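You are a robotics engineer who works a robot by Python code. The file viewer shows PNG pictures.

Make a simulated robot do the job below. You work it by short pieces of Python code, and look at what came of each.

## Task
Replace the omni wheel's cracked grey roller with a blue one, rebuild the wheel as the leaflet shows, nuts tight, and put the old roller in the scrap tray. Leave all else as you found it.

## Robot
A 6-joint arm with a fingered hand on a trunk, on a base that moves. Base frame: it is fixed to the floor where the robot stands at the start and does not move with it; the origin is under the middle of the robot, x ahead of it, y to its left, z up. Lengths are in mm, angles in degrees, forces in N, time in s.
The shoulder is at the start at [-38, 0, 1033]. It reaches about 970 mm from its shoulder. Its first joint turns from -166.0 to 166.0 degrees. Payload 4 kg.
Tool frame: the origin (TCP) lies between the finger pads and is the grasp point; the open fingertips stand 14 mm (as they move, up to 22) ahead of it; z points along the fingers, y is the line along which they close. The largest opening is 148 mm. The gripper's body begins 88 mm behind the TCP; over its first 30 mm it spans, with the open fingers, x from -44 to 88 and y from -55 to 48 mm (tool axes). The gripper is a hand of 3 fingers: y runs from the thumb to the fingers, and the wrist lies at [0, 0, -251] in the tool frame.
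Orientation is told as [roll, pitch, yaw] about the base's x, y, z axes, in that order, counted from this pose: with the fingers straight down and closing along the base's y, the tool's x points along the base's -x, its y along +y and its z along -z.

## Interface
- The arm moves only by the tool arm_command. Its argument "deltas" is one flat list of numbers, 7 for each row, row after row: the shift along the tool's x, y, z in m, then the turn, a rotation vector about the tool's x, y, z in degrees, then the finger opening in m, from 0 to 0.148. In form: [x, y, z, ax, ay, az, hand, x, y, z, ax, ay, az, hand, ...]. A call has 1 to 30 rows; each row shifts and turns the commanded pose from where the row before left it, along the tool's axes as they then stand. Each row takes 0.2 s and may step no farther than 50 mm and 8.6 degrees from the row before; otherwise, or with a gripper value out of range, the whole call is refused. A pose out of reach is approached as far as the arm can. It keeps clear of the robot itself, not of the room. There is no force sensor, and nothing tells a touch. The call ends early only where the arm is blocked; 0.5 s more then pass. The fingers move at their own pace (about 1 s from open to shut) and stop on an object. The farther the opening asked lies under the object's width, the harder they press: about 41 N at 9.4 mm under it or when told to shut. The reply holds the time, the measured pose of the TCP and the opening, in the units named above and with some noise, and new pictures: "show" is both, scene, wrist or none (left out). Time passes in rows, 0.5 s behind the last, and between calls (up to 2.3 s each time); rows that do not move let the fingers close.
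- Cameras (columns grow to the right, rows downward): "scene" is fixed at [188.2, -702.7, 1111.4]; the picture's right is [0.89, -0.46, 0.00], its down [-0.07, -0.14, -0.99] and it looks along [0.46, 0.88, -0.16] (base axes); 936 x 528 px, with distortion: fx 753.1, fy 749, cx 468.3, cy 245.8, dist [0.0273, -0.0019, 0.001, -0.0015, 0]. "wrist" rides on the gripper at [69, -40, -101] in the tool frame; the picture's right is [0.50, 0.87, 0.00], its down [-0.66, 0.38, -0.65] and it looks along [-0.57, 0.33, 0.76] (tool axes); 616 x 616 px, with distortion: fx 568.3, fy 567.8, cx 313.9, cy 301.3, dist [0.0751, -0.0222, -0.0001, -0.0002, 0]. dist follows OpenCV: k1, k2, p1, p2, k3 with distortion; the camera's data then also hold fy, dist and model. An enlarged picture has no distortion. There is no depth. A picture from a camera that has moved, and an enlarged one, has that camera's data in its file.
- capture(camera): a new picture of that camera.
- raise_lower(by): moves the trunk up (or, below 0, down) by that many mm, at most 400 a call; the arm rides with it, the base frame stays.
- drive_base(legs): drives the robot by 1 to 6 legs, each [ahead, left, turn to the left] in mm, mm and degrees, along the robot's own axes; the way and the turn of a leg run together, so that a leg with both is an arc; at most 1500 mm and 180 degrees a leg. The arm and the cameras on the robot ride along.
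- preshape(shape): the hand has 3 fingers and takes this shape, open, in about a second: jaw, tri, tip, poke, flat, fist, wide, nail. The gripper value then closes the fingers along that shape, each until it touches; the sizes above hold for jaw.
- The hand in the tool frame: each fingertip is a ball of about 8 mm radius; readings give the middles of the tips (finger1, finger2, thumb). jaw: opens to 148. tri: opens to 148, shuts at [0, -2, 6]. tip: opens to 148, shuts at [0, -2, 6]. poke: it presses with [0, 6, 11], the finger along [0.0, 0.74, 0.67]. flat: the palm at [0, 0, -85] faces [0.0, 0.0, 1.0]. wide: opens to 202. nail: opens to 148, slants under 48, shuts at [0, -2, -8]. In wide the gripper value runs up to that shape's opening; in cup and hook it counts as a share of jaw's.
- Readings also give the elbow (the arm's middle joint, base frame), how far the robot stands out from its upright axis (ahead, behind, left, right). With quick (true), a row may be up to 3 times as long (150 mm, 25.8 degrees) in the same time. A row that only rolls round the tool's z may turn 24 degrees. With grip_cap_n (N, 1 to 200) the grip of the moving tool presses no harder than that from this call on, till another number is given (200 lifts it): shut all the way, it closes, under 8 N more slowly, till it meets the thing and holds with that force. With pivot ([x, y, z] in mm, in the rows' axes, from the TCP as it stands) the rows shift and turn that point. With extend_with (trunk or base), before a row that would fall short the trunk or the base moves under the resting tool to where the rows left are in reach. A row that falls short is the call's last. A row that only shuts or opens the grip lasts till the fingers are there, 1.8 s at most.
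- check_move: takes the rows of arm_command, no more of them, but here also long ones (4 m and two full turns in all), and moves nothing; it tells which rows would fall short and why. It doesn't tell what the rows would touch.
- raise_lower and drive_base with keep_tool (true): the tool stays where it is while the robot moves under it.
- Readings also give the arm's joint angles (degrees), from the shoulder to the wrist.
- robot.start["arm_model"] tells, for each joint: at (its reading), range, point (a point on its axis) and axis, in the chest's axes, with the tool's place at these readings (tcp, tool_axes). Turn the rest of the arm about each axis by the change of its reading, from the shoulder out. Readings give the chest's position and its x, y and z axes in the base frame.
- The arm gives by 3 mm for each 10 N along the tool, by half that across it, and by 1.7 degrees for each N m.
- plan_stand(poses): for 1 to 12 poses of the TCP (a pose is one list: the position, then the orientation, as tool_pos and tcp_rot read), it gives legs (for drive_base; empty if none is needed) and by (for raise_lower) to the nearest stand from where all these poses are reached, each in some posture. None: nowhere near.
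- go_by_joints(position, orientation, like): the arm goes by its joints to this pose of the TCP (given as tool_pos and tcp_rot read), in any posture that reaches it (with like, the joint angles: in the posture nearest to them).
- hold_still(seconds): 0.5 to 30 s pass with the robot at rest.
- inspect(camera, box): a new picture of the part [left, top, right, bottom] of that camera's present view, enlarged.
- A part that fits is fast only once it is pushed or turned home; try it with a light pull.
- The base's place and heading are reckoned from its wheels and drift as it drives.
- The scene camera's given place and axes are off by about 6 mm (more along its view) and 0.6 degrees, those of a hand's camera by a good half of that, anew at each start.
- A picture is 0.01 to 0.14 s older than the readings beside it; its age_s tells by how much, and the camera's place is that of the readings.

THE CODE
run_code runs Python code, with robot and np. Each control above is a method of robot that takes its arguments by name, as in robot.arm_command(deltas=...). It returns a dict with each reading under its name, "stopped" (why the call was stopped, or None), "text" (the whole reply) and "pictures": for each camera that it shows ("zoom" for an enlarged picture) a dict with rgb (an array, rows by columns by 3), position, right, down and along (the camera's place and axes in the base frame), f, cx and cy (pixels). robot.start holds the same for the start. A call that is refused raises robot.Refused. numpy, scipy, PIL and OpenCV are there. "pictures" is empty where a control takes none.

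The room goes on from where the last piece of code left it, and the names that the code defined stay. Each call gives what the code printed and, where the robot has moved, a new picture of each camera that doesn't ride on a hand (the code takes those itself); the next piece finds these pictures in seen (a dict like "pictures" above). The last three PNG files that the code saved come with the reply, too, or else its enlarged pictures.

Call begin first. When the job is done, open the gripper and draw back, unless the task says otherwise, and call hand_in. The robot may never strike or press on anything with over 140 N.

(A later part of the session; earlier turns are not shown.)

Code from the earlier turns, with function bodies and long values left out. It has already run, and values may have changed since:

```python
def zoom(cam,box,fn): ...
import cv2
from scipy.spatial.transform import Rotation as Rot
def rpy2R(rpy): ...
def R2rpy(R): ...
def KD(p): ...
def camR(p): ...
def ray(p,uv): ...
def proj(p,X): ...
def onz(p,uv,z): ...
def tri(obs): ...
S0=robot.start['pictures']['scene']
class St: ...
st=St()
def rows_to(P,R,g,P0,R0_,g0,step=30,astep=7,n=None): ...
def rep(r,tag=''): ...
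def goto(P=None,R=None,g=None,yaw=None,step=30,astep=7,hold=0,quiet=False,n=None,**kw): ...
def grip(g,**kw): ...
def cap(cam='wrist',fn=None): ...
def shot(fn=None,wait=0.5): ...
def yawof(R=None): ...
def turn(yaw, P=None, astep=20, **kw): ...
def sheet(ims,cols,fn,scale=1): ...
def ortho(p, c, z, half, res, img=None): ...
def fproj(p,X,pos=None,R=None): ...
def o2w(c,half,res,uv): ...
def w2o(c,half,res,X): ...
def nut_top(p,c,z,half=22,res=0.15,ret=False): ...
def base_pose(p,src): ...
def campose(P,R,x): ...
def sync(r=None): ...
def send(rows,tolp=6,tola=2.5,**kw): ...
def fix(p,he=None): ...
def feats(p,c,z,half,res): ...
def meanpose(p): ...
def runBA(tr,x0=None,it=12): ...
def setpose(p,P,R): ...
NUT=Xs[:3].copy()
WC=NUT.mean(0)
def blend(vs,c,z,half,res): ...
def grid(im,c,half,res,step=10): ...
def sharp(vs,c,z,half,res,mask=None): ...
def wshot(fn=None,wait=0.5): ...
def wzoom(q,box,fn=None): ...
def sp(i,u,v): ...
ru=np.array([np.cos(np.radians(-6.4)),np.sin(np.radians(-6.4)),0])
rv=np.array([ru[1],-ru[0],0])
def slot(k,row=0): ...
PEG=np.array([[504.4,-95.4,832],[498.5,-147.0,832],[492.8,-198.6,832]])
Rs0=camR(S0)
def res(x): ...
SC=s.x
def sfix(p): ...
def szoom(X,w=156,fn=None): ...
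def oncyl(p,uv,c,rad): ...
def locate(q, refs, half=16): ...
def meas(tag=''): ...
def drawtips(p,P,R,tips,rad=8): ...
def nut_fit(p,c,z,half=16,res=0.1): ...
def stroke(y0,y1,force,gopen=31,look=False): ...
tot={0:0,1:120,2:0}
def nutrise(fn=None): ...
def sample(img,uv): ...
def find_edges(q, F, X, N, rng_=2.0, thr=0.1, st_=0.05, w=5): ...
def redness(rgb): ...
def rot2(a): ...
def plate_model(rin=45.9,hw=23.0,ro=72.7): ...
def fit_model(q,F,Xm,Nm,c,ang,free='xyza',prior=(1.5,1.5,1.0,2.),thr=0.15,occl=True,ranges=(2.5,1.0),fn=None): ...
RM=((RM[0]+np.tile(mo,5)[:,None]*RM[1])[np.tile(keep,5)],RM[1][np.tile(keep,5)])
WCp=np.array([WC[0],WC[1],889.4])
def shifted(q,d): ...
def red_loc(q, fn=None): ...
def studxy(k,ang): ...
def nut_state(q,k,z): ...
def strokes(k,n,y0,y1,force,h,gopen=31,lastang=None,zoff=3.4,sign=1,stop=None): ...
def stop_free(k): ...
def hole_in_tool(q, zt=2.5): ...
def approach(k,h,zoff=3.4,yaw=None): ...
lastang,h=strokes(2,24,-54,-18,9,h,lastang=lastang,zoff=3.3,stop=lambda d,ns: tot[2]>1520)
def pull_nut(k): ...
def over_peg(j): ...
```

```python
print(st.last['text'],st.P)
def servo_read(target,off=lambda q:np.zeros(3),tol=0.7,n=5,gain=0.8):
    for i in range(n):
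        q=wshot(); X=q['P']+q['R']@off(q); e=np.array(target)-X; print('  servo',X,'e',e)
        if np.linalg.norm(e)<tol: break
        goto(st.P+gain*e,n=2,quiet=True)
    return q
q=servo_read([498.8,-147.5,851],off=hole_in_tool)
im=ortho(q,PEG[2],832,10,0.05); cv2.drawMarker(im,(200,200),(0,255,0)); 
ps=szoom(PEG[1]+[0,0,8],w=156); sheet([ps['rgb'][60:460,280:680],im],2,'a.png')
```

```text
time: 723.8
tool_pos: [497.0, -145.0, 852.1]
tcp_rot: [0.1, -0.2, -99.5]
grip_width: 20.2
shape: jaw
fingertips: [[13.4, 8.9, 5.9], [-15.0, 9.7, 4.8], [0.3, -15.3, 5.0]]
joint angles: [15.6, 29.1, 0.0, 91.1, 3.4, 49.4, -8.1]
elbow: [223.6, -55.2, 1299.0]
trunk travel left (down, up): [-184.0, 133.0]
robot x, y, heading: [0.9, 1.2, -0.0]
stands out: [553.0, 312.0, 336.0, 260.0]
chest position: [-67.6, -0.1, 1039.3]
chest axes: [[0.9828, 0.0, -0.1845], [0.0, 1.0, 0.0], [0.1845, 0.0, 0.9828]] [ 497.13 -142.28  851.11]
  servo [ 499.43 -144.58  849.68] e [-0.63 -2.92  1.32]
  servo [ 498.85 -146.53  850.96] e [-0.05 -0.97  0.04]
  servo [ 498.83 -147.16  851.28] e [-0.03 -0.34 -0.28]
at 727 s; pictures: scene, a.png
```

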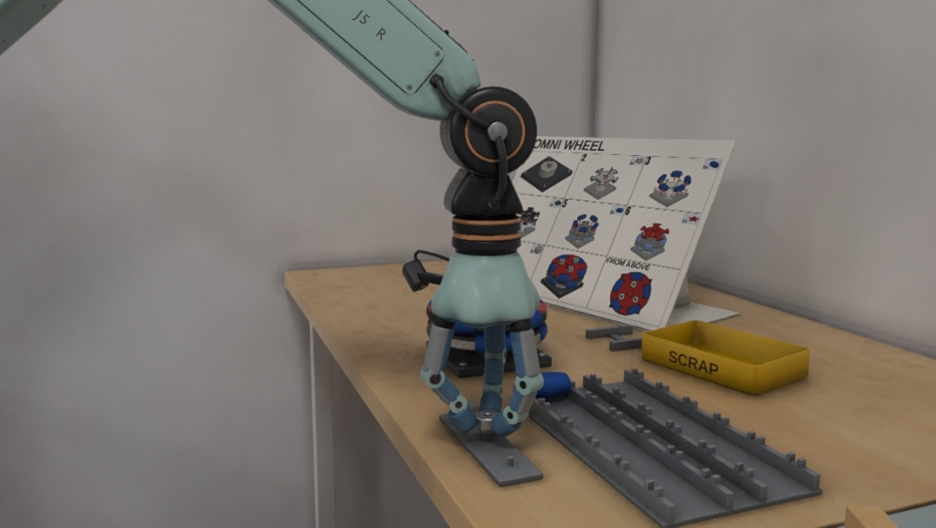

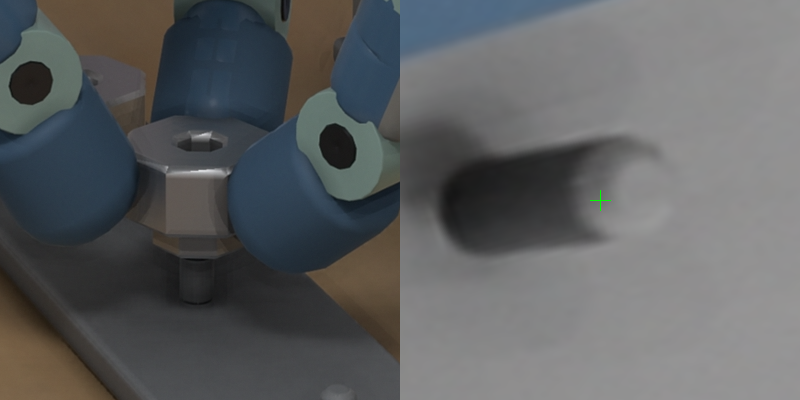

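```python
goto(st.P+[0.2,0,-9.5],n=6); q=wshot(); print(q['P'],hole_in_tool(q)); grip(32)
goto(st.P+[0,0,25],step=10,quiet=True); szoom(PEG[1]+[0,0,8],w=156,fn='a.png')
def resync(n=4):
    # average the pose error over a few small free moves, and take it into the tracked pose
    es=[];ea=[]
    for i in range(n):
        goto(st.P+[0,0,3 if i%2==0 else -3],quiet=True); q=wshot(); es.append(q['P']-st.P); ea.append(Rot.from_matrix(q['R']@st.R.T).as_rotvec(degrees=True))
    print('resync',np.mean(es,0),np.mean(ea,0)); st.P=st.P+np.mean(es,0); st.R=Rot.from_rotvec(np.mean(ea,0),degrees=True).as_matrix()@st.R
    goto(R=rpy2R([0,0,st.yaw]),quiet=True)
goto([499,-147,945],quiet=True); turn(-36.2); goto([640,70,945],quiet=True); resync()
ns=approach(0,0,zoff=3.0)
lastang,h=strokes(0,2,-51,-17,16,0,lastang=ns['ang'],zoff=3.0)
q=wshot('b.png')
```

```text
t=728.1 pos [497.0, -148.4, 845.3] rot [0.1, -0.2, -99.5] g 20.4 err [ 0.21 -3.01  2.61] j [16.0, 29.8, 0.0, 91.3, 3.7, 48.6, -8.6] 
[ 497.35 -147.26  844.4 ] [0.28 0.8  2.5 ]
grip 31.2 tips [[21.1, 11.9, 6.2], [-20.1, 10.7, 6.4], [0.1, -22.9, 6.2]] pos [496.7, -148.1, 844.1] [0.1, -0.2, -99.5]
resync [-1.95 -2.47  0.51] [-0.38 -0.17  0.24]
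offset [ 0.11  2.23 -0.05] {'h': np.float64(0.1864147468425017), 'side': np.float64(0.3857247288336777), 'ang': np.float64(19.14972999214334), 'area': np.float64(394.95000000000005), 'wa': np.float64(-3.296261971534089), 's': array([656.04,  78.78, 889.4 ])}
err [-0.14  0.68  0.07] {'h': np.float64(0.21430372418103616), 'side': np.float64(0.4015332059261919), 'ang': np.float64(19.587490215578622), 'area': np.float64(397.63000000000005), 'wa': np.float64(-3.2899716536163996), 's': array([656.04,  78.78, 889.4 ])}
0 w 18.5 [16.2 16.1 16.7] hand err [0.89 0.8  0.53] h 0.07 side 0.46 area 403 wa -4.5 d 34.5 tot 34
1 w 17.2 [12.7 12.7 13.2] hand err [-0.88  0.27 -0.45] h 0.05 side 0.38 area 410 wa -4.4 d 26.0 tot 61
at 756 s; pictures: scene, a.png, b.png
```

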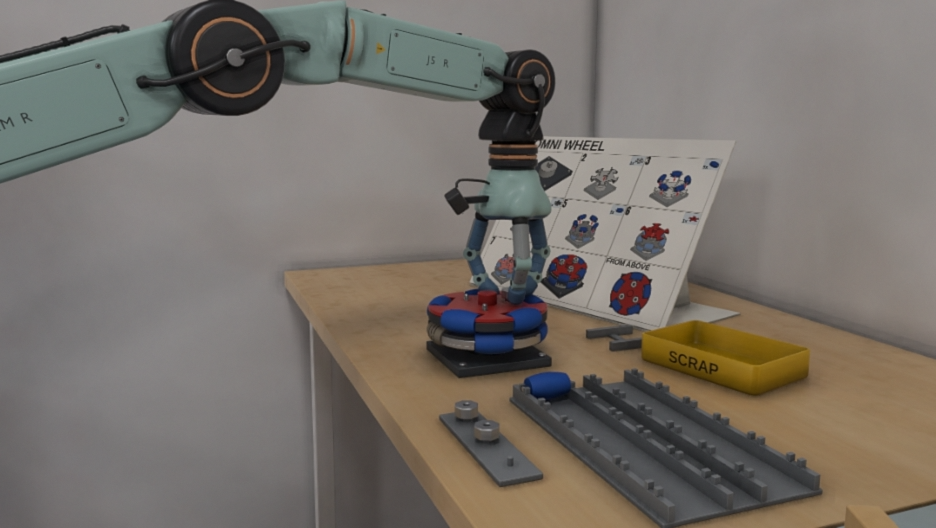

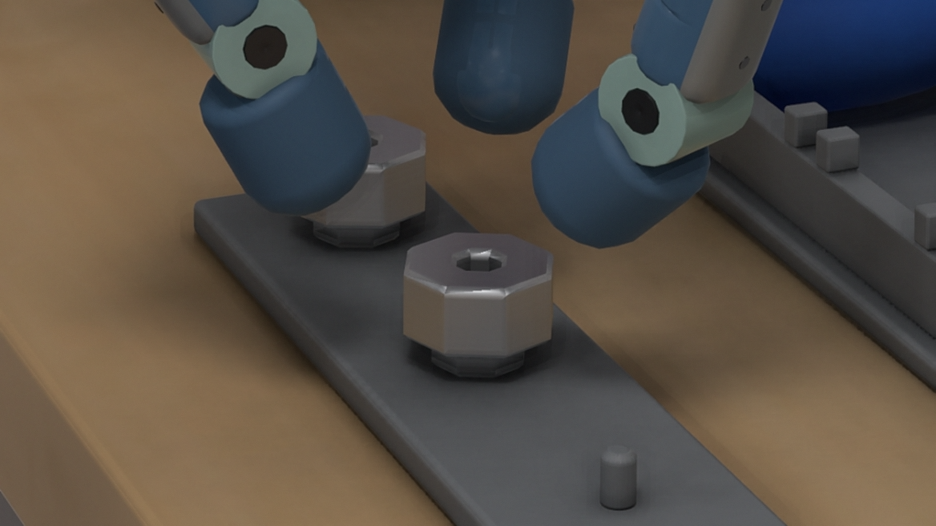

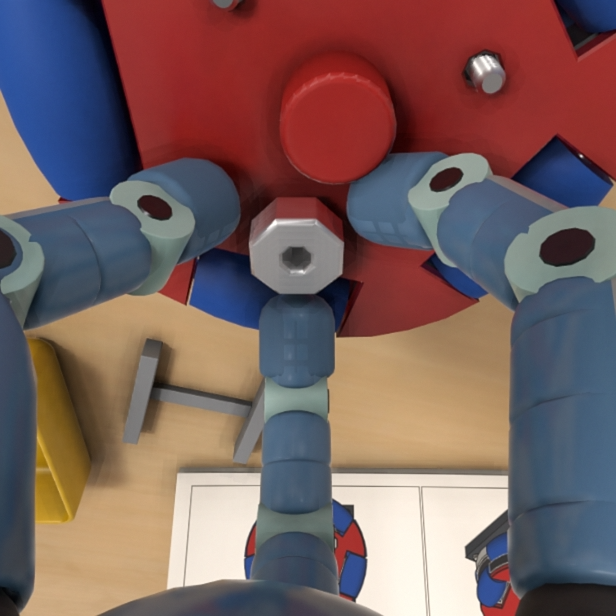

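```python
goto(st.P+[0,0,1],quiet=True)
lastang,h=strokes(0,22,-52,-18,9,0.15,lastang=lastang,zoff=4.0,gopen=29)
```

```text
0 w 19.8 [17.4 16.1 17.1] hand err [ 0.74 -0.01  0.29] h 0.19 side 0.34 area 403 wa -4.4 d 31.6 tot 92
1 w 20.1 [17.3 17.3 16.2] hand err [-0.09 -0.91  0.02] h 0.22 side 0.36 area 399 wa -4.4 d 35.7 tot 128
2 w 18.8 [16.3 15.7 18. ] hand err [ 1.04  0.81 -0.46] h 0.40 side 0.35 area 399 wa -4.6 d 34.4 tot 162
3 w 16.9 [17.9 16.9 17.1] hand err [-0.08 -0.56 -0.23] h 0.47 side 0.42 area 405 wa -3.7 d 29.0 tot 191
4 w 20.4 [17.3 17.8 15.9] hand err [-0.3  -0.97 -0.22] h 0.52 side 0.37 area 403 wa -4.1 d 33.5 tot 225
5 w 21.7 [17.6 17.2 17. ] hand err [ 0.03  0.3  -1.22] h 0.54 side 0.33 area 410 wa -4.2 d 32.5 tot 257
6 w 19.4 [17.4 17.2 16.7] hand err [-0.01 -0.18 -0.06] h 0.67 side 0.34 area 408 wa -4.2 d 27.5 tot 285
7 w 19.6 [17.6 17.1 16.7] hand err [ 0.28 -0.17  0.49] h 0.89 side 0.37 area 401 wa -4.1 d 32.3 tot 317
8 w 19.5 [17.5 16.9 16.9] hand err [-0.07 -0.49 -1.14] h 0.95 side 0.42 area 406 wa -4.0 d 31.8 tot 349
9 w 17.1 [18.  16.8 16.5] hand err [-0.15 -0.59  1.94] h 1.14 side 0.43 area 402 wa -3.6 d 29.1 tot 378
10 w 17.5 [17.7 17.  16.1] hand err [0.99 0.02 0.31] h 1.13 side 0.44 area 400 wa -3.6 d 31.0 tot 409
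11 w 20.5 [16.6 18.8 17.5] hand err [-1.15  0.48 -0.71] h 1.08 side 0.41 area 400 wa -3.6 d 32.9 tot 442
12 w 20.0 [17.8 17.  17.4] hand err [-0.31 -0.3  -0.64] h 1.15 side 0.27 area 407 wa -3.7 d 34.3 tot 476
13 w 19.6 [16.7 15.5 18.1] hand err [ 0.5   0.5  -0.73] h 1.28 side 0.45 area 403 wa -3.7 d 27.9 tot 504
14 w 20.4 [17.2 17.4 17.2] hand err [ 0.08 -0.55 -0.25] h 1.48 side 0.43 area 405 wa -3.8 d 33.6 tot 537
15 w 19.4 [17.5 17.7 16. ] hand err [-0.29 -1.3  -0.31] h 1.49 side 0.34 area 405 wa -3.8 d 34.8 tot 572
16 w 18.8 [16.6 16.4 17.9] hand err [ 0.8   0.42 -0.83] h 1.63 side 0.42 area 406 wa -3.8 d 31.6 tot 604
17 w 19.5 [16.4 17.9 17.7] hand err [-1.26  0.39  0.59] h 1.82 side 0.45 area 406 wa -3.6 d 32.1 tot 636
18 w 19.8 [17.3 16.8 16.7] hand err [ 0.67  0.35 -0.12] h 1.88 side 0.43 area 401 wa -3.8 d 34.5 tot 670
19 w 20.7 [18.2 16.1 16.7] hand err [0.28 0.11 0.39] h 1.99 side 0.39 area 399 wa -3.8 d 31.6 tot 702
20 w 19.8 [17.  17.1 16.6] hand err [ 0.15 -0.7  -0.24] h 1.95 side 0.41 area 406 wa -3.7 d 30.9 tot 733
21 w 20.1 [17.1 16.7 17.3] hand err [-0.27  0.67  0.35] h 2.23 side 0.57 area 402 wa -3.7 d 31.0 tot 764
at 879 s; pictures: scene
```

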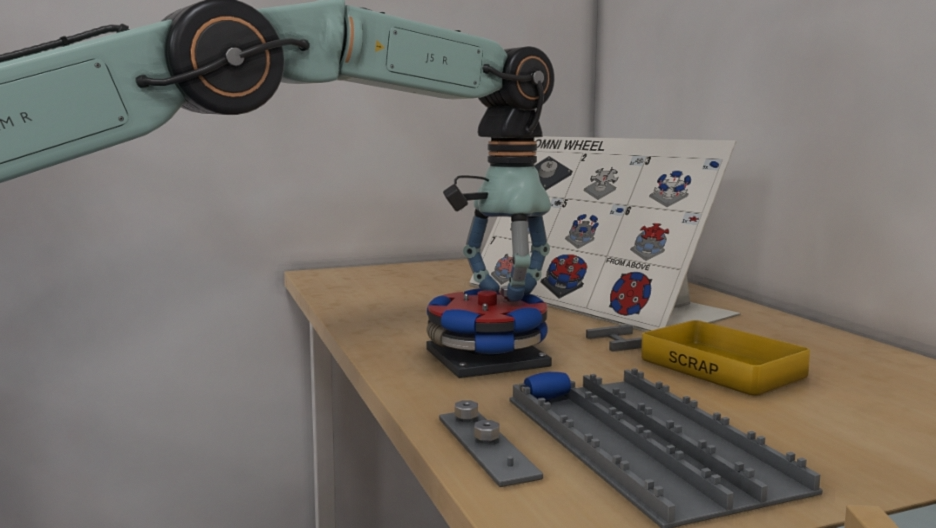

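```python
lastang,h=strokes(0,26,-52,-17,9,h,lastang=lastang,zoff=3.6,gopen=30,stop=lambda d,ns: tot[0]>1515)
q=wshot('b.png'); p=szoom(NUT[0],w=110,fn='a.png')
```

```text
0 w 20.1 [16.9 16.7 17.3] hand err [ 0.18 -0.12 -0.37] h 1.89 side 0.29 area 410 wa -3.8 d 34.1 tot 798
1 w 20.1 [16.8 16.5 17.8] hand err [0.79 0.24 0.62] h 2.35 side 0.42 area 405 wa -3.9 d 33.5 tot 832
2 w 20.6 [17.3 17.4 16.8] hand err [-0.54 -0.39 -0.84] h 2.37 side 0.45 area 407 wa -4.0 d 33.0 tot 864
3 w 19.6 [17.1 18.8 17.7] hand err [-0.33  0.32 -0.1 ] h 2.59 side 0.51 area 407 wa -3.8 d 33.3 tot 898
4 w 18.6 [17.1 17.7 16.9] hand err [-0.1   0.35 -0.61] h 2.45 side 0.34 area 408 wa -3.9 d 35.2 tot 933
5 w 20.5 [18.3 16.7 17.1] hand err [-0.62 -0.4  -0.09] h 2.62 side 0.38 area 408 wa -4.0 d 30.5 tot 964
6 w 17.8 [17.5 17.5 16.3] hand err [ 0.56 -1.    0.23] h 2.86 side 0.50 area 405 wa -4.0 d 31.9 tot 996
7 w 19.1 [16.3 17.1 17. ] hand err [-0.52 -0.17 -0.48] h 2.72 side 0.39 area 403 wa -3.8 d 32.6 tot 1028
8 w 19.5 [16.5 16.6 17.7] hand err [-0.18  1.47 -0.58] h 2.91 side 0.44 area 405 wa -3.9 d 34.6 tot 1063
9 w 18.4 [17.9 17.4 17.1] hand err [ 0.22 -0.13  0.29] h 3.05 side 0.46 area 405 wa -3.9 d 32.9 tot 1096
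10 w 19.7 [17.8 16.2 17.5] hand err [1.31 0.02 0.54] h 3.26 side 0.43 area 405 wa -3.9 d 31.5 tot 1127
11 w 20.6 [17.2 17.2 17.1] hand err [-0.07 -0.43  0.26] h 3.20 side 0.44 area 405 wa -4.0 d 33.6 tot 1161
12 w 18.6 [17.5 18.2 16.7] hand err [-0.41  0.76 -0.26] h 3.27 side 0.45 area 408 wa -3.9 d 34.4 tot 1195
13 w 19.6 [16.8 17.8 17. ] hand err [-0.22 -0.19 -0.78] h 3.50 side 0.48 area 407 wa -3.4 d 29.5 tot 1225
14 w 19.3 [17.4 17.2 17.1] hand err [ 0.03 -0.14  0.06] h 3.56 side 0.44 area 405 wa -3.4 d 34.5 tot 1259
15 w 19.5 [17.7 17.  15.9] hand err [ 0.14 -0.71  1.2 ] h 3.76 side 0.44 area 401 wa -3.8 d 34.2 tot 1293
16 w 20.0 [17.2 16.1 18.1] hand err [0.48 0.53 0.52] h 3.68 side 0.45 area 405 wa -3.7 d 32.2 tot 1325
17 w 21.2 [17.5 17.5 17.3] hand err [ 0.35 -0.21 -0.86] h 3.74 side 0.43 area 407 wa -3.7 d 30.2 tot 1356
18 w 19.7 [17.6 18.3 15. ] hand err [-0.49 -0.89 -1.25] h 3.88 side 0.46 area 405 wa -3.6 d 34.1 tot 1390
19 w 21.0 [17.4 16.3 15.9] hand err [-0.85  0.14  0.  ] h 3.80 side 0.40 area 402 wa -3.8 d 34.0 tot 1424
20 w 20.8 [17.  16.  18.1] hand err [0.47 1.   0.33] h 4.44 side 0.28 area 408 wa -3.8 d 34.7 tot 1459
21 w 21.3 [17.5 16.9 18.3] hand err [ 0.36  0.05 -1.02] h 4.29 side 0.11 area 400 wa -3.8 d 34.8 tot 1493
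22 w 21.2 [18.1 17.1 15.9] hand err [-0.45 -1.22 -0.2 ] h 3.63 side 0.19 area 403 wa -3.8 d 39.0 tot 1532
stop
at 1006 s; pictures: scene, b.png, a.png
```

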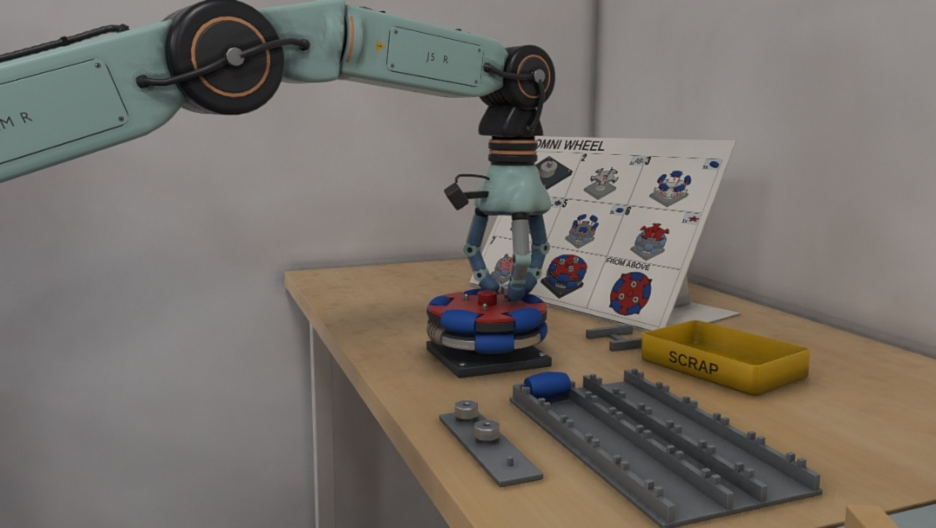

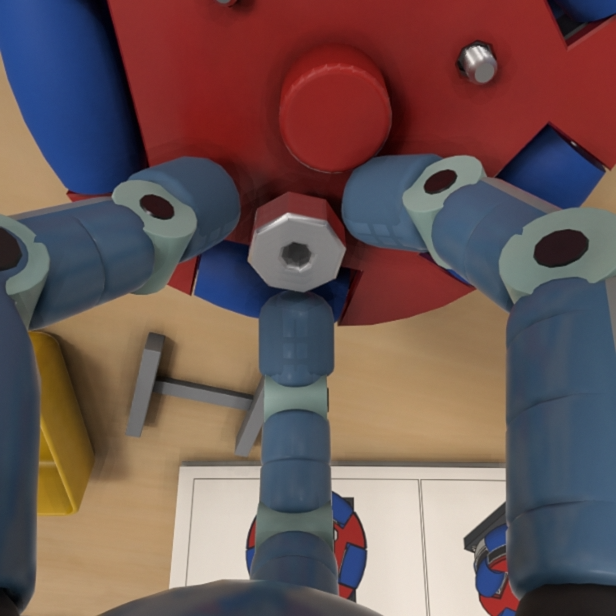

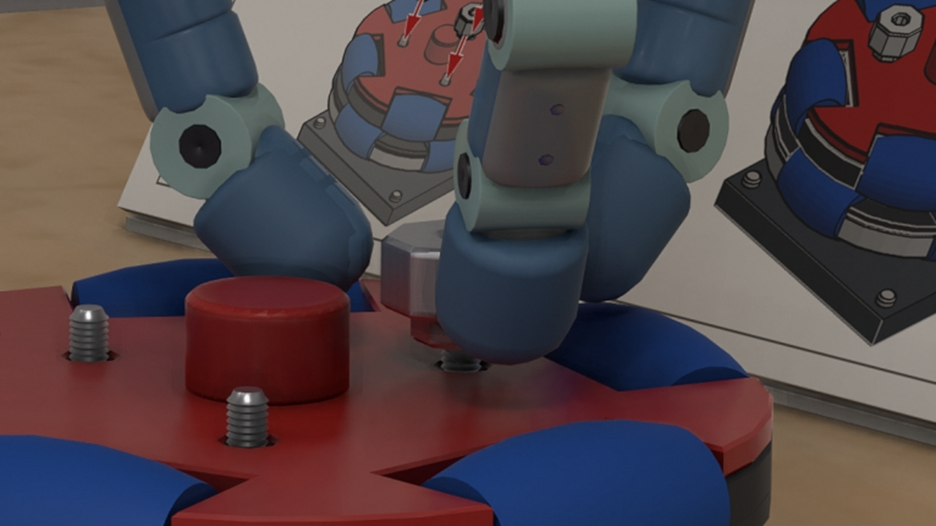

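```python
WA=-3.8
turn(-35); grip(0,grip_cap_n=8)
qa=wshot(); fa=red_loc(qa)[2]; goto(st.P+[0,0,2.5],n=3,quiet=True); qb=wshot(); fb=red_loc(qb)[2]
ha,hb=hole_in_tool(qa),hole_in_tool(qb); print(fa,fb,ha,hb)
assert abs(fb[0][2]-889.4)<1.2 and np.linalg.norm(hb-ha)<1.2
goto(st.P+[0,0,10],step=2.5,quiet=True); goto(st.P+[0,0,8],step=8,quiet=True); goto([610,50,950],quiet=True)
turn(-100,astep=12); goto(np.r_[PEG[2][:2],950],step=25,quiet=True); goto(np.r_[PEG[2][:2],862],step=20)
q=servo_read([493.2,-199.0,852],off=hole_in_tool)
wzoom(q,[200,140,400,340],'b.png'); ps=szoom(PEG[2]+[0,0,8],w=156,fn='a.png')
```

```text
grip 17.3 tips [[16.0, 9.3, 6.1], [-14.9, 9.6, 5.9], [0.1, -16.2, 5.4]] pos [654.9, 77.3, 912.7] [0.1, 0.3, -35.2]
(array([623.64,  80.  , 889.17]), np.float64(-3.703090864040655), 29, 0.07223646971095929) (array([624.01,  80.35, 889.31]), np.float64(-3.655110669059398), 29, 0.07648060259823121) [0.93 0.74 2.51] [0.82 0.82 2.51]
 t=1018.0 pos [492.5, -198.8, 860.8] rot [-0.4, 0.1, -99.8] g 18.1 err [-0.3 -0.2 -1.2] j [21.5, 30.5, 0.0, 87.3, 4.9, 52.8, -14.4] 
  servo [ 494.11 -199.33  859.66] e [-0.91  0.33 -7.66]
  servo [ 493.58 -197.53  852.84] e [-0.38 -1.47 -0.84]
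  servo [ 493.29 -199.21  850.93] e [-0.09  0.21  1.07]
  servo [ 493.28 -198.97  852.47] e [-0.08 -0.03 -0.47]
at 1022 s; pictures: scene, b.png, a.png
```

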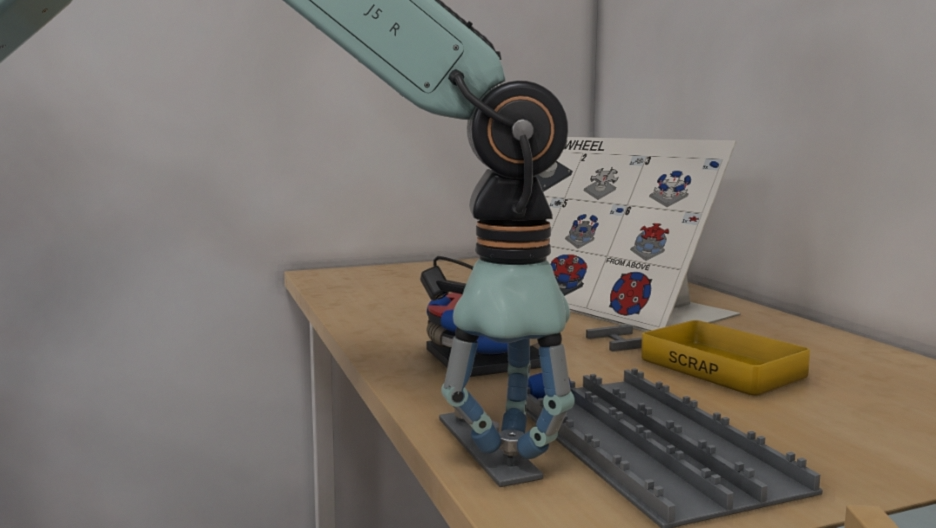

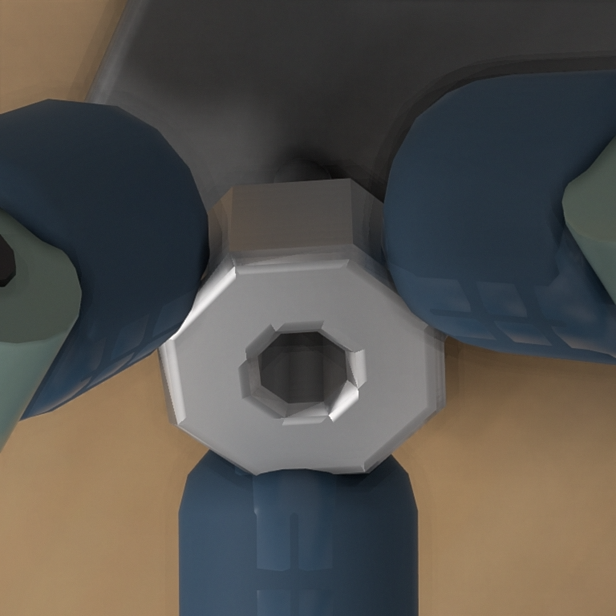

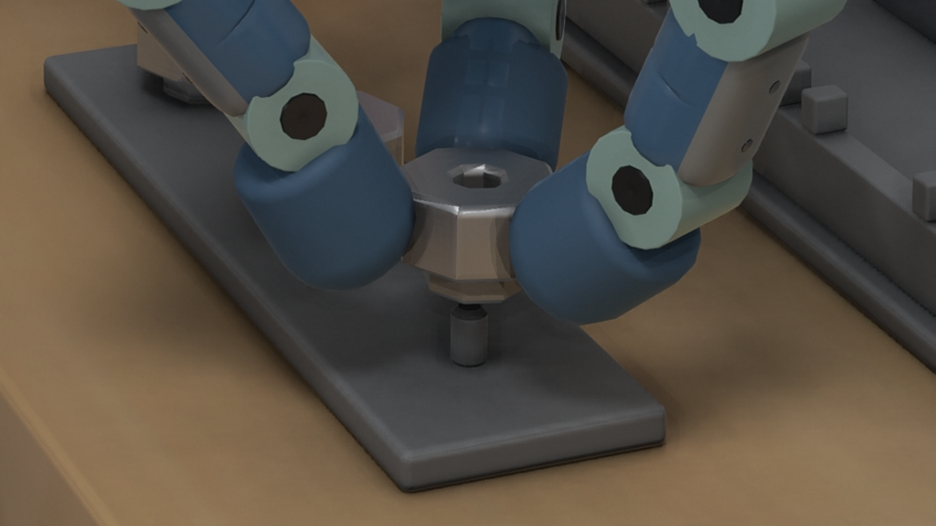

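```python
goto(st.P+[-0.2,1.2,-1.5],n=2); pa=szoom(PEG[2]+[0,0,8],w=156)
goto(st.P+[0,0,-9],n=6); q=wshot(); print(q['P'],hole_in_tool(q))
assert q['P'][2]<847
grip(32); goto(st.P+[0,0,30],step=10,quiet=True); pb=szoom(PEG[1]+[0,0,8],w=156); sheet([pa['rgb'],pb['rgb']],1,'a.png')
goto([495,-190,950],quiet=True); goto([600,60,960],g=148,quiet=True)
PV=[]
for yaw,P in [(-100,[620,100,945]),(-36,[605,80,945]),(30,[615,65,945])]:
    turn(yaw,P=P); q=wshot(); ql,a,f=red_loc(q); print(f); PV.append(ql)
sheet([p['rgb'] for p in PV],3,'b.png'); p=zoom('scene',[410,275,566,380],'c.png')
```

```text
t=1022.6 pos [491.7, -199.6, 855.5] rot [-0.3, 0.1, -99.8] g 19.1 err [ 0.2  -1.46  0.94] j [21.4, 30.9, 0.0, 87.8, 5.0, 51.7, -14.4] 
 t=1024.1 pos [491.1, -199.4, 845.2] rot [-0.3, 0.1, -99.8] g 19.1 err [-0.4  -1.26 -0.36] j [21.4, 31.7, 0.0, 88.1, 5.1, 50.7, -14.5] 
[ 491.52 -199.02  845.27] [0.16 0.82 2.5 ]
grip 31.6 tips [[21.0, 12.6, 6.9], [-19.8, 11.7, 6.0], [0.0, -24.3, 6.2]] pos [491.1, -199.5, 845.3] [-0.3, 0.1, -99.8]
(array([623.41,  79.75, 888.99]), np.float64(-3.433492176583461), 85, 0.10197626200737102)
(array([623.71,  79.89, 889.88]), np.float64(-3.507750362396842), 85, 0.06644935557945417)
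(array([622.81,  79.03, 889.38]), np.float64(-3.5160626249734284), 85, 0.04833470551244765)
at 1036 s; pictures: scene, a.png, b.png, c.png
```

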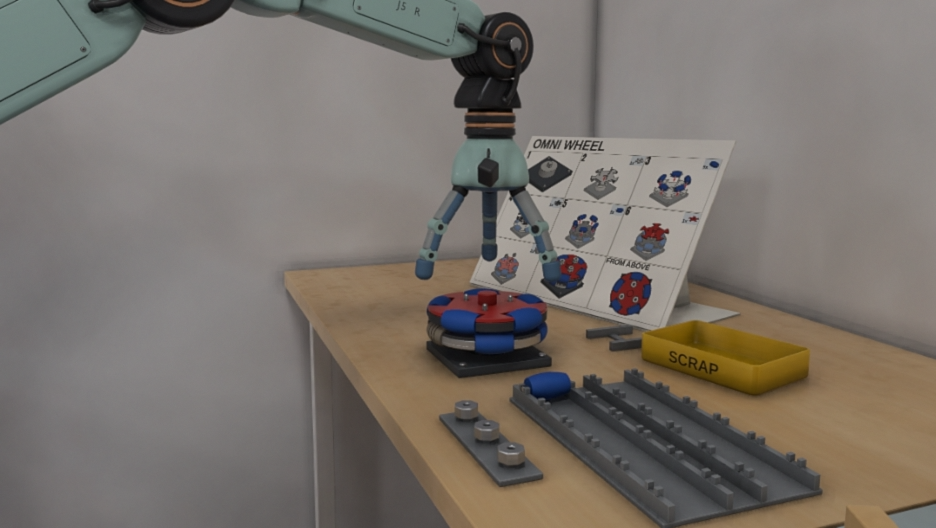

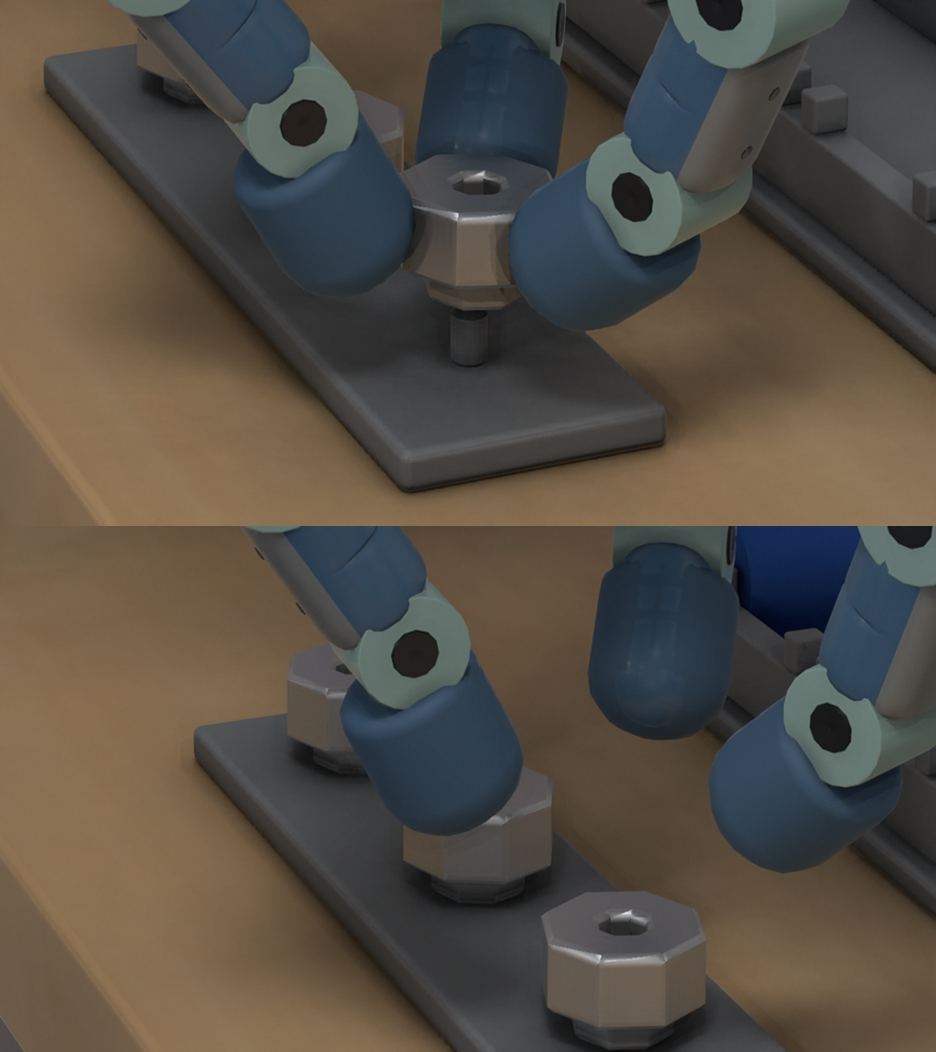

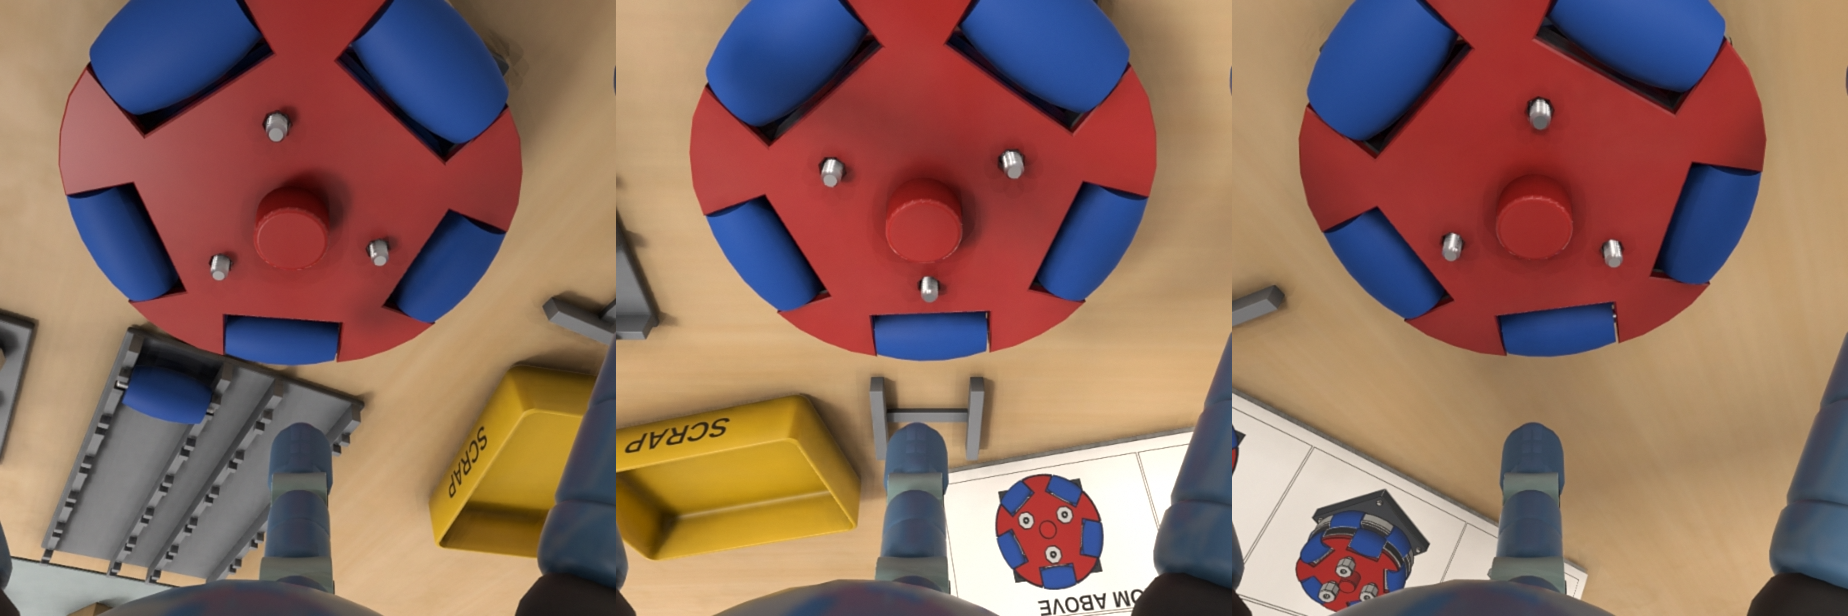

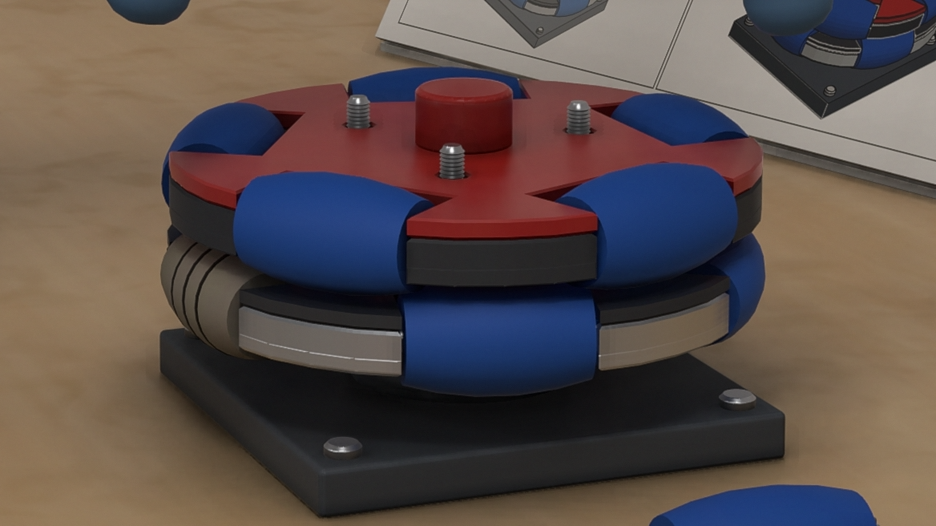

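```python
print(onz(sfix(S0),(285,271),820),onz(sfix(S0),(470,524),820),onz(sfix(S0),(469,284),820),onz(sfix(S0),(660,331),820))
turn(-36,P=[560,40,990]); turn(-210,P=[480,20,1000])
qa=wshot(); goto([480,-80,1000],quiet=True); qb=wshot(); goto([420,20,1000],quiet=True); qc=wshot(); print(st.last['text'])
sheet([qa['rgb'],qb['rgb'],qc['rgb']],3,'a.png')
print(robot.plan_stand(poses=[[830,-100,880,0,0,-30],[790,50,860,0,0,-30],[500,-150,850,0,0,-100]]))
```

```text
[534.6  705.93 820.  ] [ 424.81 -257.48  820.  ] [807.4  472.71 820.  ] [914.46  90.91 820.  ]
time: 1045.6
tool_pos: [421.1, 19.1, 999.1]
tcp_rot: [-0.2, -0.3, 150.5]
grip_width: 147.6
shape: jaw
fingertips: [[70.5, 40.9, 5.3], [-71.1, 40.4, 6.8], [-0.9, -82.7, 6.3]]
joint angles: [-2.5, 5.3, 0.0, 102.7, -0.2, 61.6, 122.1]
elbow: [101.6, 3.1, 1381.3]
trunk travel left (down, up): [-184.0, 133.0]
robot x, y, heading: [0.9, 1.2, -0.0]
stands out: [531.0, 312.0, 335.0, 260.0]
chest position: [-67.6, -0.1, 1039.3]
chest axes: [[0.9828, 0.0, -0.1846], [0.0, 1.0, 0.0], [0.1846, 0.0, 0.9828]]
{'stopped': None, 'text': 'legs: [[300.0, 0.0, 0.0]]\nby: 0.0', 'legs': [[300.0, 0.0, 0.0]], 'by': 0.0, 'pictures': {}}
at 1046 s; pictures: scene, a.png
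```

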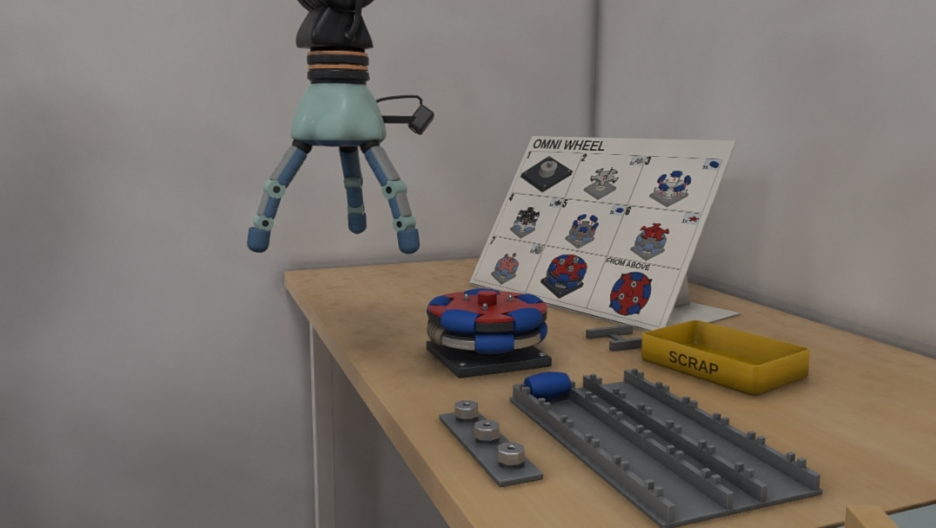

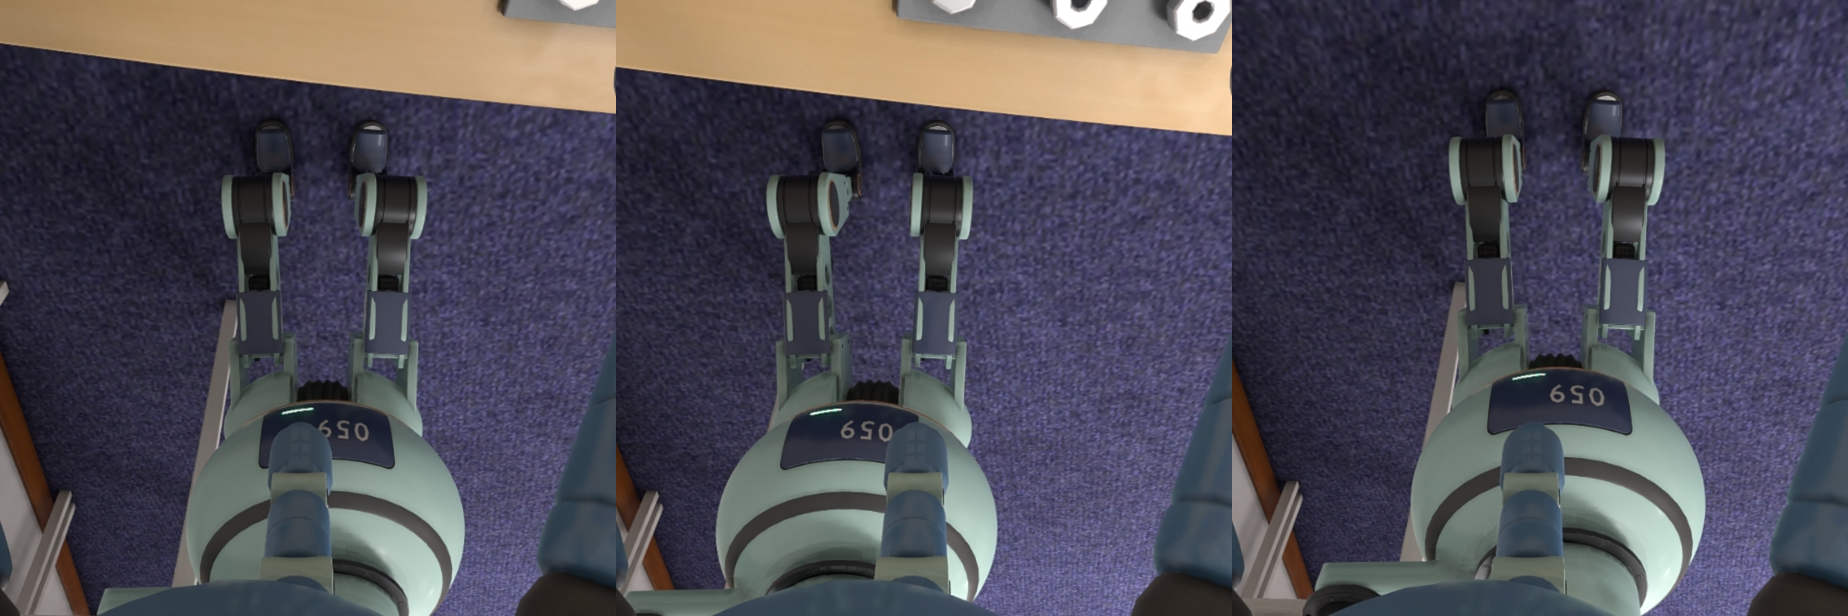

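```python
print('knee',tri([(qa,(256,176)),(qb,(187,175)),(qc,(253,137))]))
print('toe',tri([(qa,(273,120)),(qb,(224,120)),(qc,(272,89))]))
print('belly',tri([(qa,(297,410)),(qb,(210,411)),(qc,(296,377))]))
print('H',[onz(sfix(S0),uv,820) for uv in [(586,338),(610,351),(633,334)]],'tray',[onz(sfix(S0),uv,820) for uv in [(642,362),(755,394),(808,377)]])
```

```text
knee (array([146.41, 100.35, 349.31]), [0.89, 0.23, 0.68])
toe (array([ 71.58,  97.79, -16.43]), [0.93, 1.71, 0.85])
belly (array([ 25.69,  33.59, 687.56]), [1.27, 0.39, 0.98])
H [array([793.75, 102.88, 820.  ]), array([786.41,  41.44, 820.  ]), array([867.69,  93.55, 820.  ])] tray [array([794.35, -11.19, 820.  ]), array([ 834.63, -149.53,  820.  ]), array([ 939.82, -133.6 ,  820.  ])]
at 1046 s; pictures: none, as the robot has not moved
```

```python
def survey():
    out=[];pl=[]
    for yaw,P in [(-120,[510,-80,925]),(-30,[490,-140,925]),(-190,[540,-130,925])]:
        turn(yaw,P=P); q=wshot(); row=[]
        for j in range(3):
            t=nut_top(q,PEG[j],840.3,half=16); row.append(t[0][:2] if t is not None and 350<t[1]<430 else [np.nan]*2)
        out.append(row)
    goto([560,0,960],quiet=True)
    for yaw,P in [(-150,[630,105,945]),(-100,[620,100,945]),(-36,[605,80,945]),(30,[615,65,945])]:
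        turn(yaw,P=P); q=wshot(); f=fit_model(q,redness(q['rgb']),*RM,WCp,WA,prior=(5,5,2,2),ranges=(8,4,2,1)); pl.append(np.r_[f[0],f[1]])
    return np.array(out),np.array(pl)
goto([500,-60,960],quiet=True)
sv0=survey(); print(sv0)
turn(-36,P=[400,0,1020])
r=robot.drive_base(legs=[[170,0,0]]); print(r['text'])
```

```text
(array([[[    nan,     nan],
        [    nan,     nan],
        [    nan,     nan]],

       [[ 504.34,  -95.77],
        [ 498.32, -147.94],
        [    nan,     nan]],

       [[    nan,     nan],
        [    nan,     nan],
        [    nan,     nan]]]), array([[624.21,  80.83, 889.44,  -3.49],
       [623.82,  79.72, 890.09,  -3.48],
       [623.97,  80.07, 889.9 ,  -3.46],
       [624.59,  80.16, 889.33,  -3.59]]))
time: 1071.8
tool_pos: [565.5, -2.3, 1019.1]
tcp_rot: [-0.1, 0.0, -35.8]
grip_width: 147.6
shape: jaw
fingertips: [[70.5, 40.9, 5.3], [-71.1, 40.4, 6.8], [-0.9, -82.7, 6.3]]
joint angles: [0.2, 1.0, 0.0, 105.1, 0.0, 63.3, -54.4]
elbow: [240.9, -0.9, 1392.0]
trunk travel left (down, up): [-184.0, 133.0]
robot x, y, heading: [163.6, 2.3, -0.3]
stands out: [492.0, 311.0, 336.0, 260.0]
chest position: [96.4, 0.7, 1038.8]
chest axes: [[0.9828, -0.0011, -0.1849], [0.0012, 1.0, 0.0], [0.1849, -0.0002, 0.9828]]
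at 1072 s; pictures: scene
```

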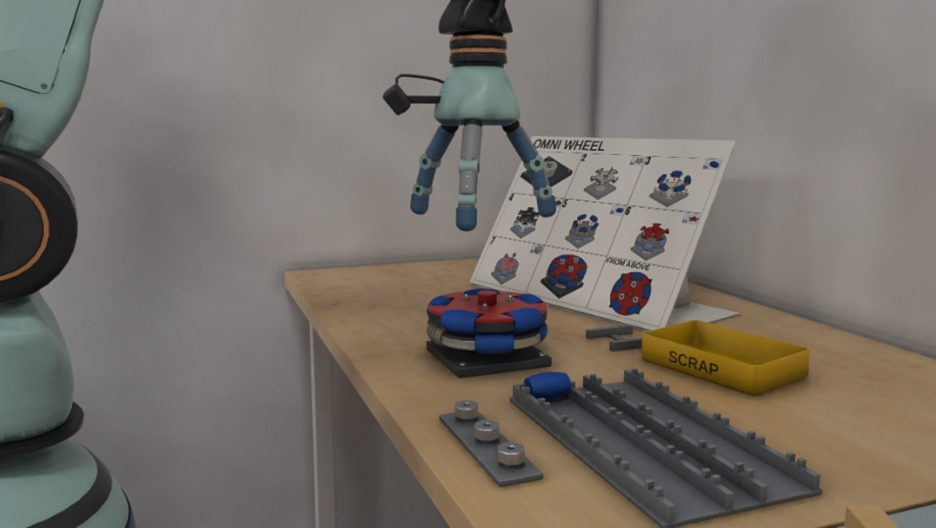

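```python
sync(); st.yaw=-36.; goto([540,-20,990],R=rpy2R([0,0,-36])); resync()
goto([500,-60,960],quiet=True)
turn(-30,P=[490,-140,925]); q1=wshot('a.png'); print([nut_top(q1,PEG[j],840.3,half=20) for j in range(3)])
sv1=survey(); print(sv1); print(sv1[1].mean(0)-sv0[1].mean(0))
```

```text
t=1073.2 pos [539.5, -20.2, 989.2] rot [0.0, 0.0, -35.8] g 147.6 err [-0.5 -0.2 -0.8] j [3.1, -0.6, 0.0, 112.8, 0.7, 57.2, -57.7] 
resync [ 1.18 -0.28  0.52] [-0.08  0.04  0.18]
[(array([501.41, -97.55, 840.3 ]), np.float64(410.9625)), (array([ 495.85, -151.78,  840.3 ]), np.float64(486.6975)), (array([ 487.63, -204.21,  840.3 ]), np.float64(640.0575))]
(array([[[   nan,    nan],
        [   nan,    nan],
        [   nan,    nan]],

       [[502.  , -97.11],
        [   nan,    nan],
        [   nan,    nan]],

       [[   nan,    nan],
        [   nan,    nan],
        [   nan,    nan]]]), array([[622.9 ,  78.09, 890.56,  -3.67],
       [622.55,  78.47, 889.  ,  -3.62],
       [622.14,  78.14, 889.3 ,  -3.55],
       [622.24,  77.86, 889.38,  -3.67]]))
[-1.69 -2.05 -0.13 -0.12]
at 1102 s; pictures: scene, a.png
```

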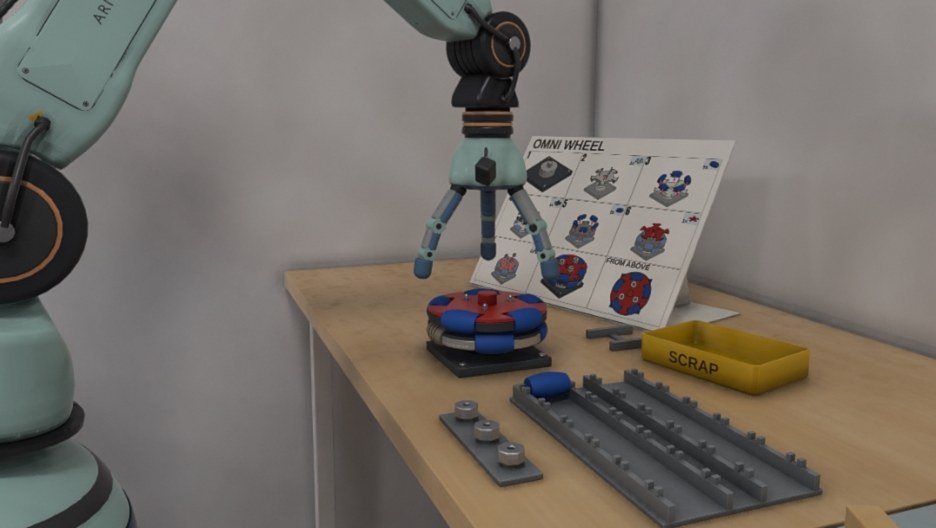

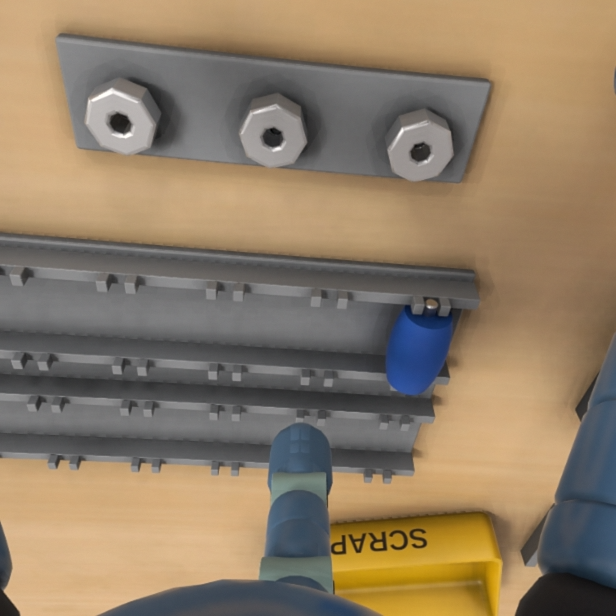

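```python
WC_old=WC.copy(); TR=rot2(-0.14)
def T(X): return (np.array(X,float)-WC_old)@TR.T+WC_old+[-1.75,-2.1,0]
PEG=T(PEG); NUT=T(NUT); WC=T(WC); WCp=np.array([622.45,78.15,889.4]); WA=-3.6
S1=T([604.2,-85.8,845]); ru=TR@ru; rv=TR@rv
def slot(k,row=0): return S1+k*44.3*rv+row*ru*81
SPOS=T(S0['position']+SC[:3]); SROT=TR@Rs0@Rot.from_rotvec(SC[3:],degrees=True).as_matrix()
def sfix(p):
    q=dict(p); q['position']=SPOS; q['right'],q['down'],q['along']=SROT.T; return q
turn(-93.6,P=[622.4,78.1,945]); grip(33); robot.hold_still(seconds=0.5)
def servo_red(target,tol=0.6,n=4):
    for i in range(n):
        q,a,f=red_loc(wshot()); e=np.array(target)-q['P']; print('  servo',q['P'],'e',e,f[2:])
        if np.linalg.norm(e)<tol: break
        goto(st.P+0.85*e,n=2,quiet=True)
    return q
goto([622.4,78.1,918],quiet=True,step=10); q=servo_red([622.45,78.15,916]); 
goto(st.P+[0,0,-9],n=3,quiet=True); q=servo_red([622.45,78.15,906.8],n=2)
pa=szoom(WCp+[0,0,10],w=156)
grip(0,grip_cap_n=12); qa=wshot(); print(red_loc(qa)[2],qa['P'])
goto(st.P+[0,0,4],n=4); qb=wshot('b.png'); print(fit_model(qb,redness(qb['rgb']),*RM,WCp+[0,0,4],WA,ranges=(4,2,1)),qb['P'],qb['tips'])
pb=szoom(WCp+[0,0,10],w=156); sheet([pa['rgb'],pb['rgb']],1,'a.png')
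```

```text
grip 33.3 tips [[19.8, 12.1, 5.0], [-20.9, 12.2, 4.4], [-0.3, -24.1, 5.4]] pos [621.3, 77.2, 945.1] [0.2, 0.1, -93.7]
  servo [622.02  78.29 918.  ] e [ 0.43 -0.14 -2.  ] (55, 0.06718871375932042)
  servo [622.06  78.34 916.43] e [ 0.39 -0.19 -0.43] (52, 0.07387469653025874)
  servo [622.93  77.84 916.44] e [-0.48  0.31 -0.44] (48, 0.0596240958953473)
  servo [622.57  77.09 914.04] e [-0.12  1.06  1.96] (47, 0.05995274283124503)
  servo [621.7   77.82 908.02] e [ 0.75  0.33 -1.22] (50, 0.08709301141679676)
  servo [622.39  79.22 906.39] e [ 0.06 -1.07  0.41] (50, 0.07875089281464476)
grip 18.2 tips [[12.8, 6.9, 4.5], [-14.1, 7.9, 5.0], [-0.5, -15.5, 5.2]] pos [620.7, 80.1, 906.2] [0.3, 0.0, -93.7]
(array([622.76,  78.31, 889.85]), np.float64(-3.5888172836531353), 45, 0.09496739244253956) [623.02  79.51 909.93]
 t=1119.2 pos [622.0, 78.6, 914.5] rot [0.3, 0.2, -93.7] g 16.3 err [-1.28  0.25  2.97] j [-9.7, 16.8, 0.0, 100.8, -2.1, 51.6, 14.4] 
(array([622.02,  77.86, 889.83]), np.float64(-3.325488859979006), 45, 0.07393636679704285) [623.17  78.78 914.43] [[  9.8   5.5   4.3]
 [-12.3   6.2   4.3]
 [  0.3 -10.9   4.3]]
at 1120 s; pictures: scene, b.png, a.png
```

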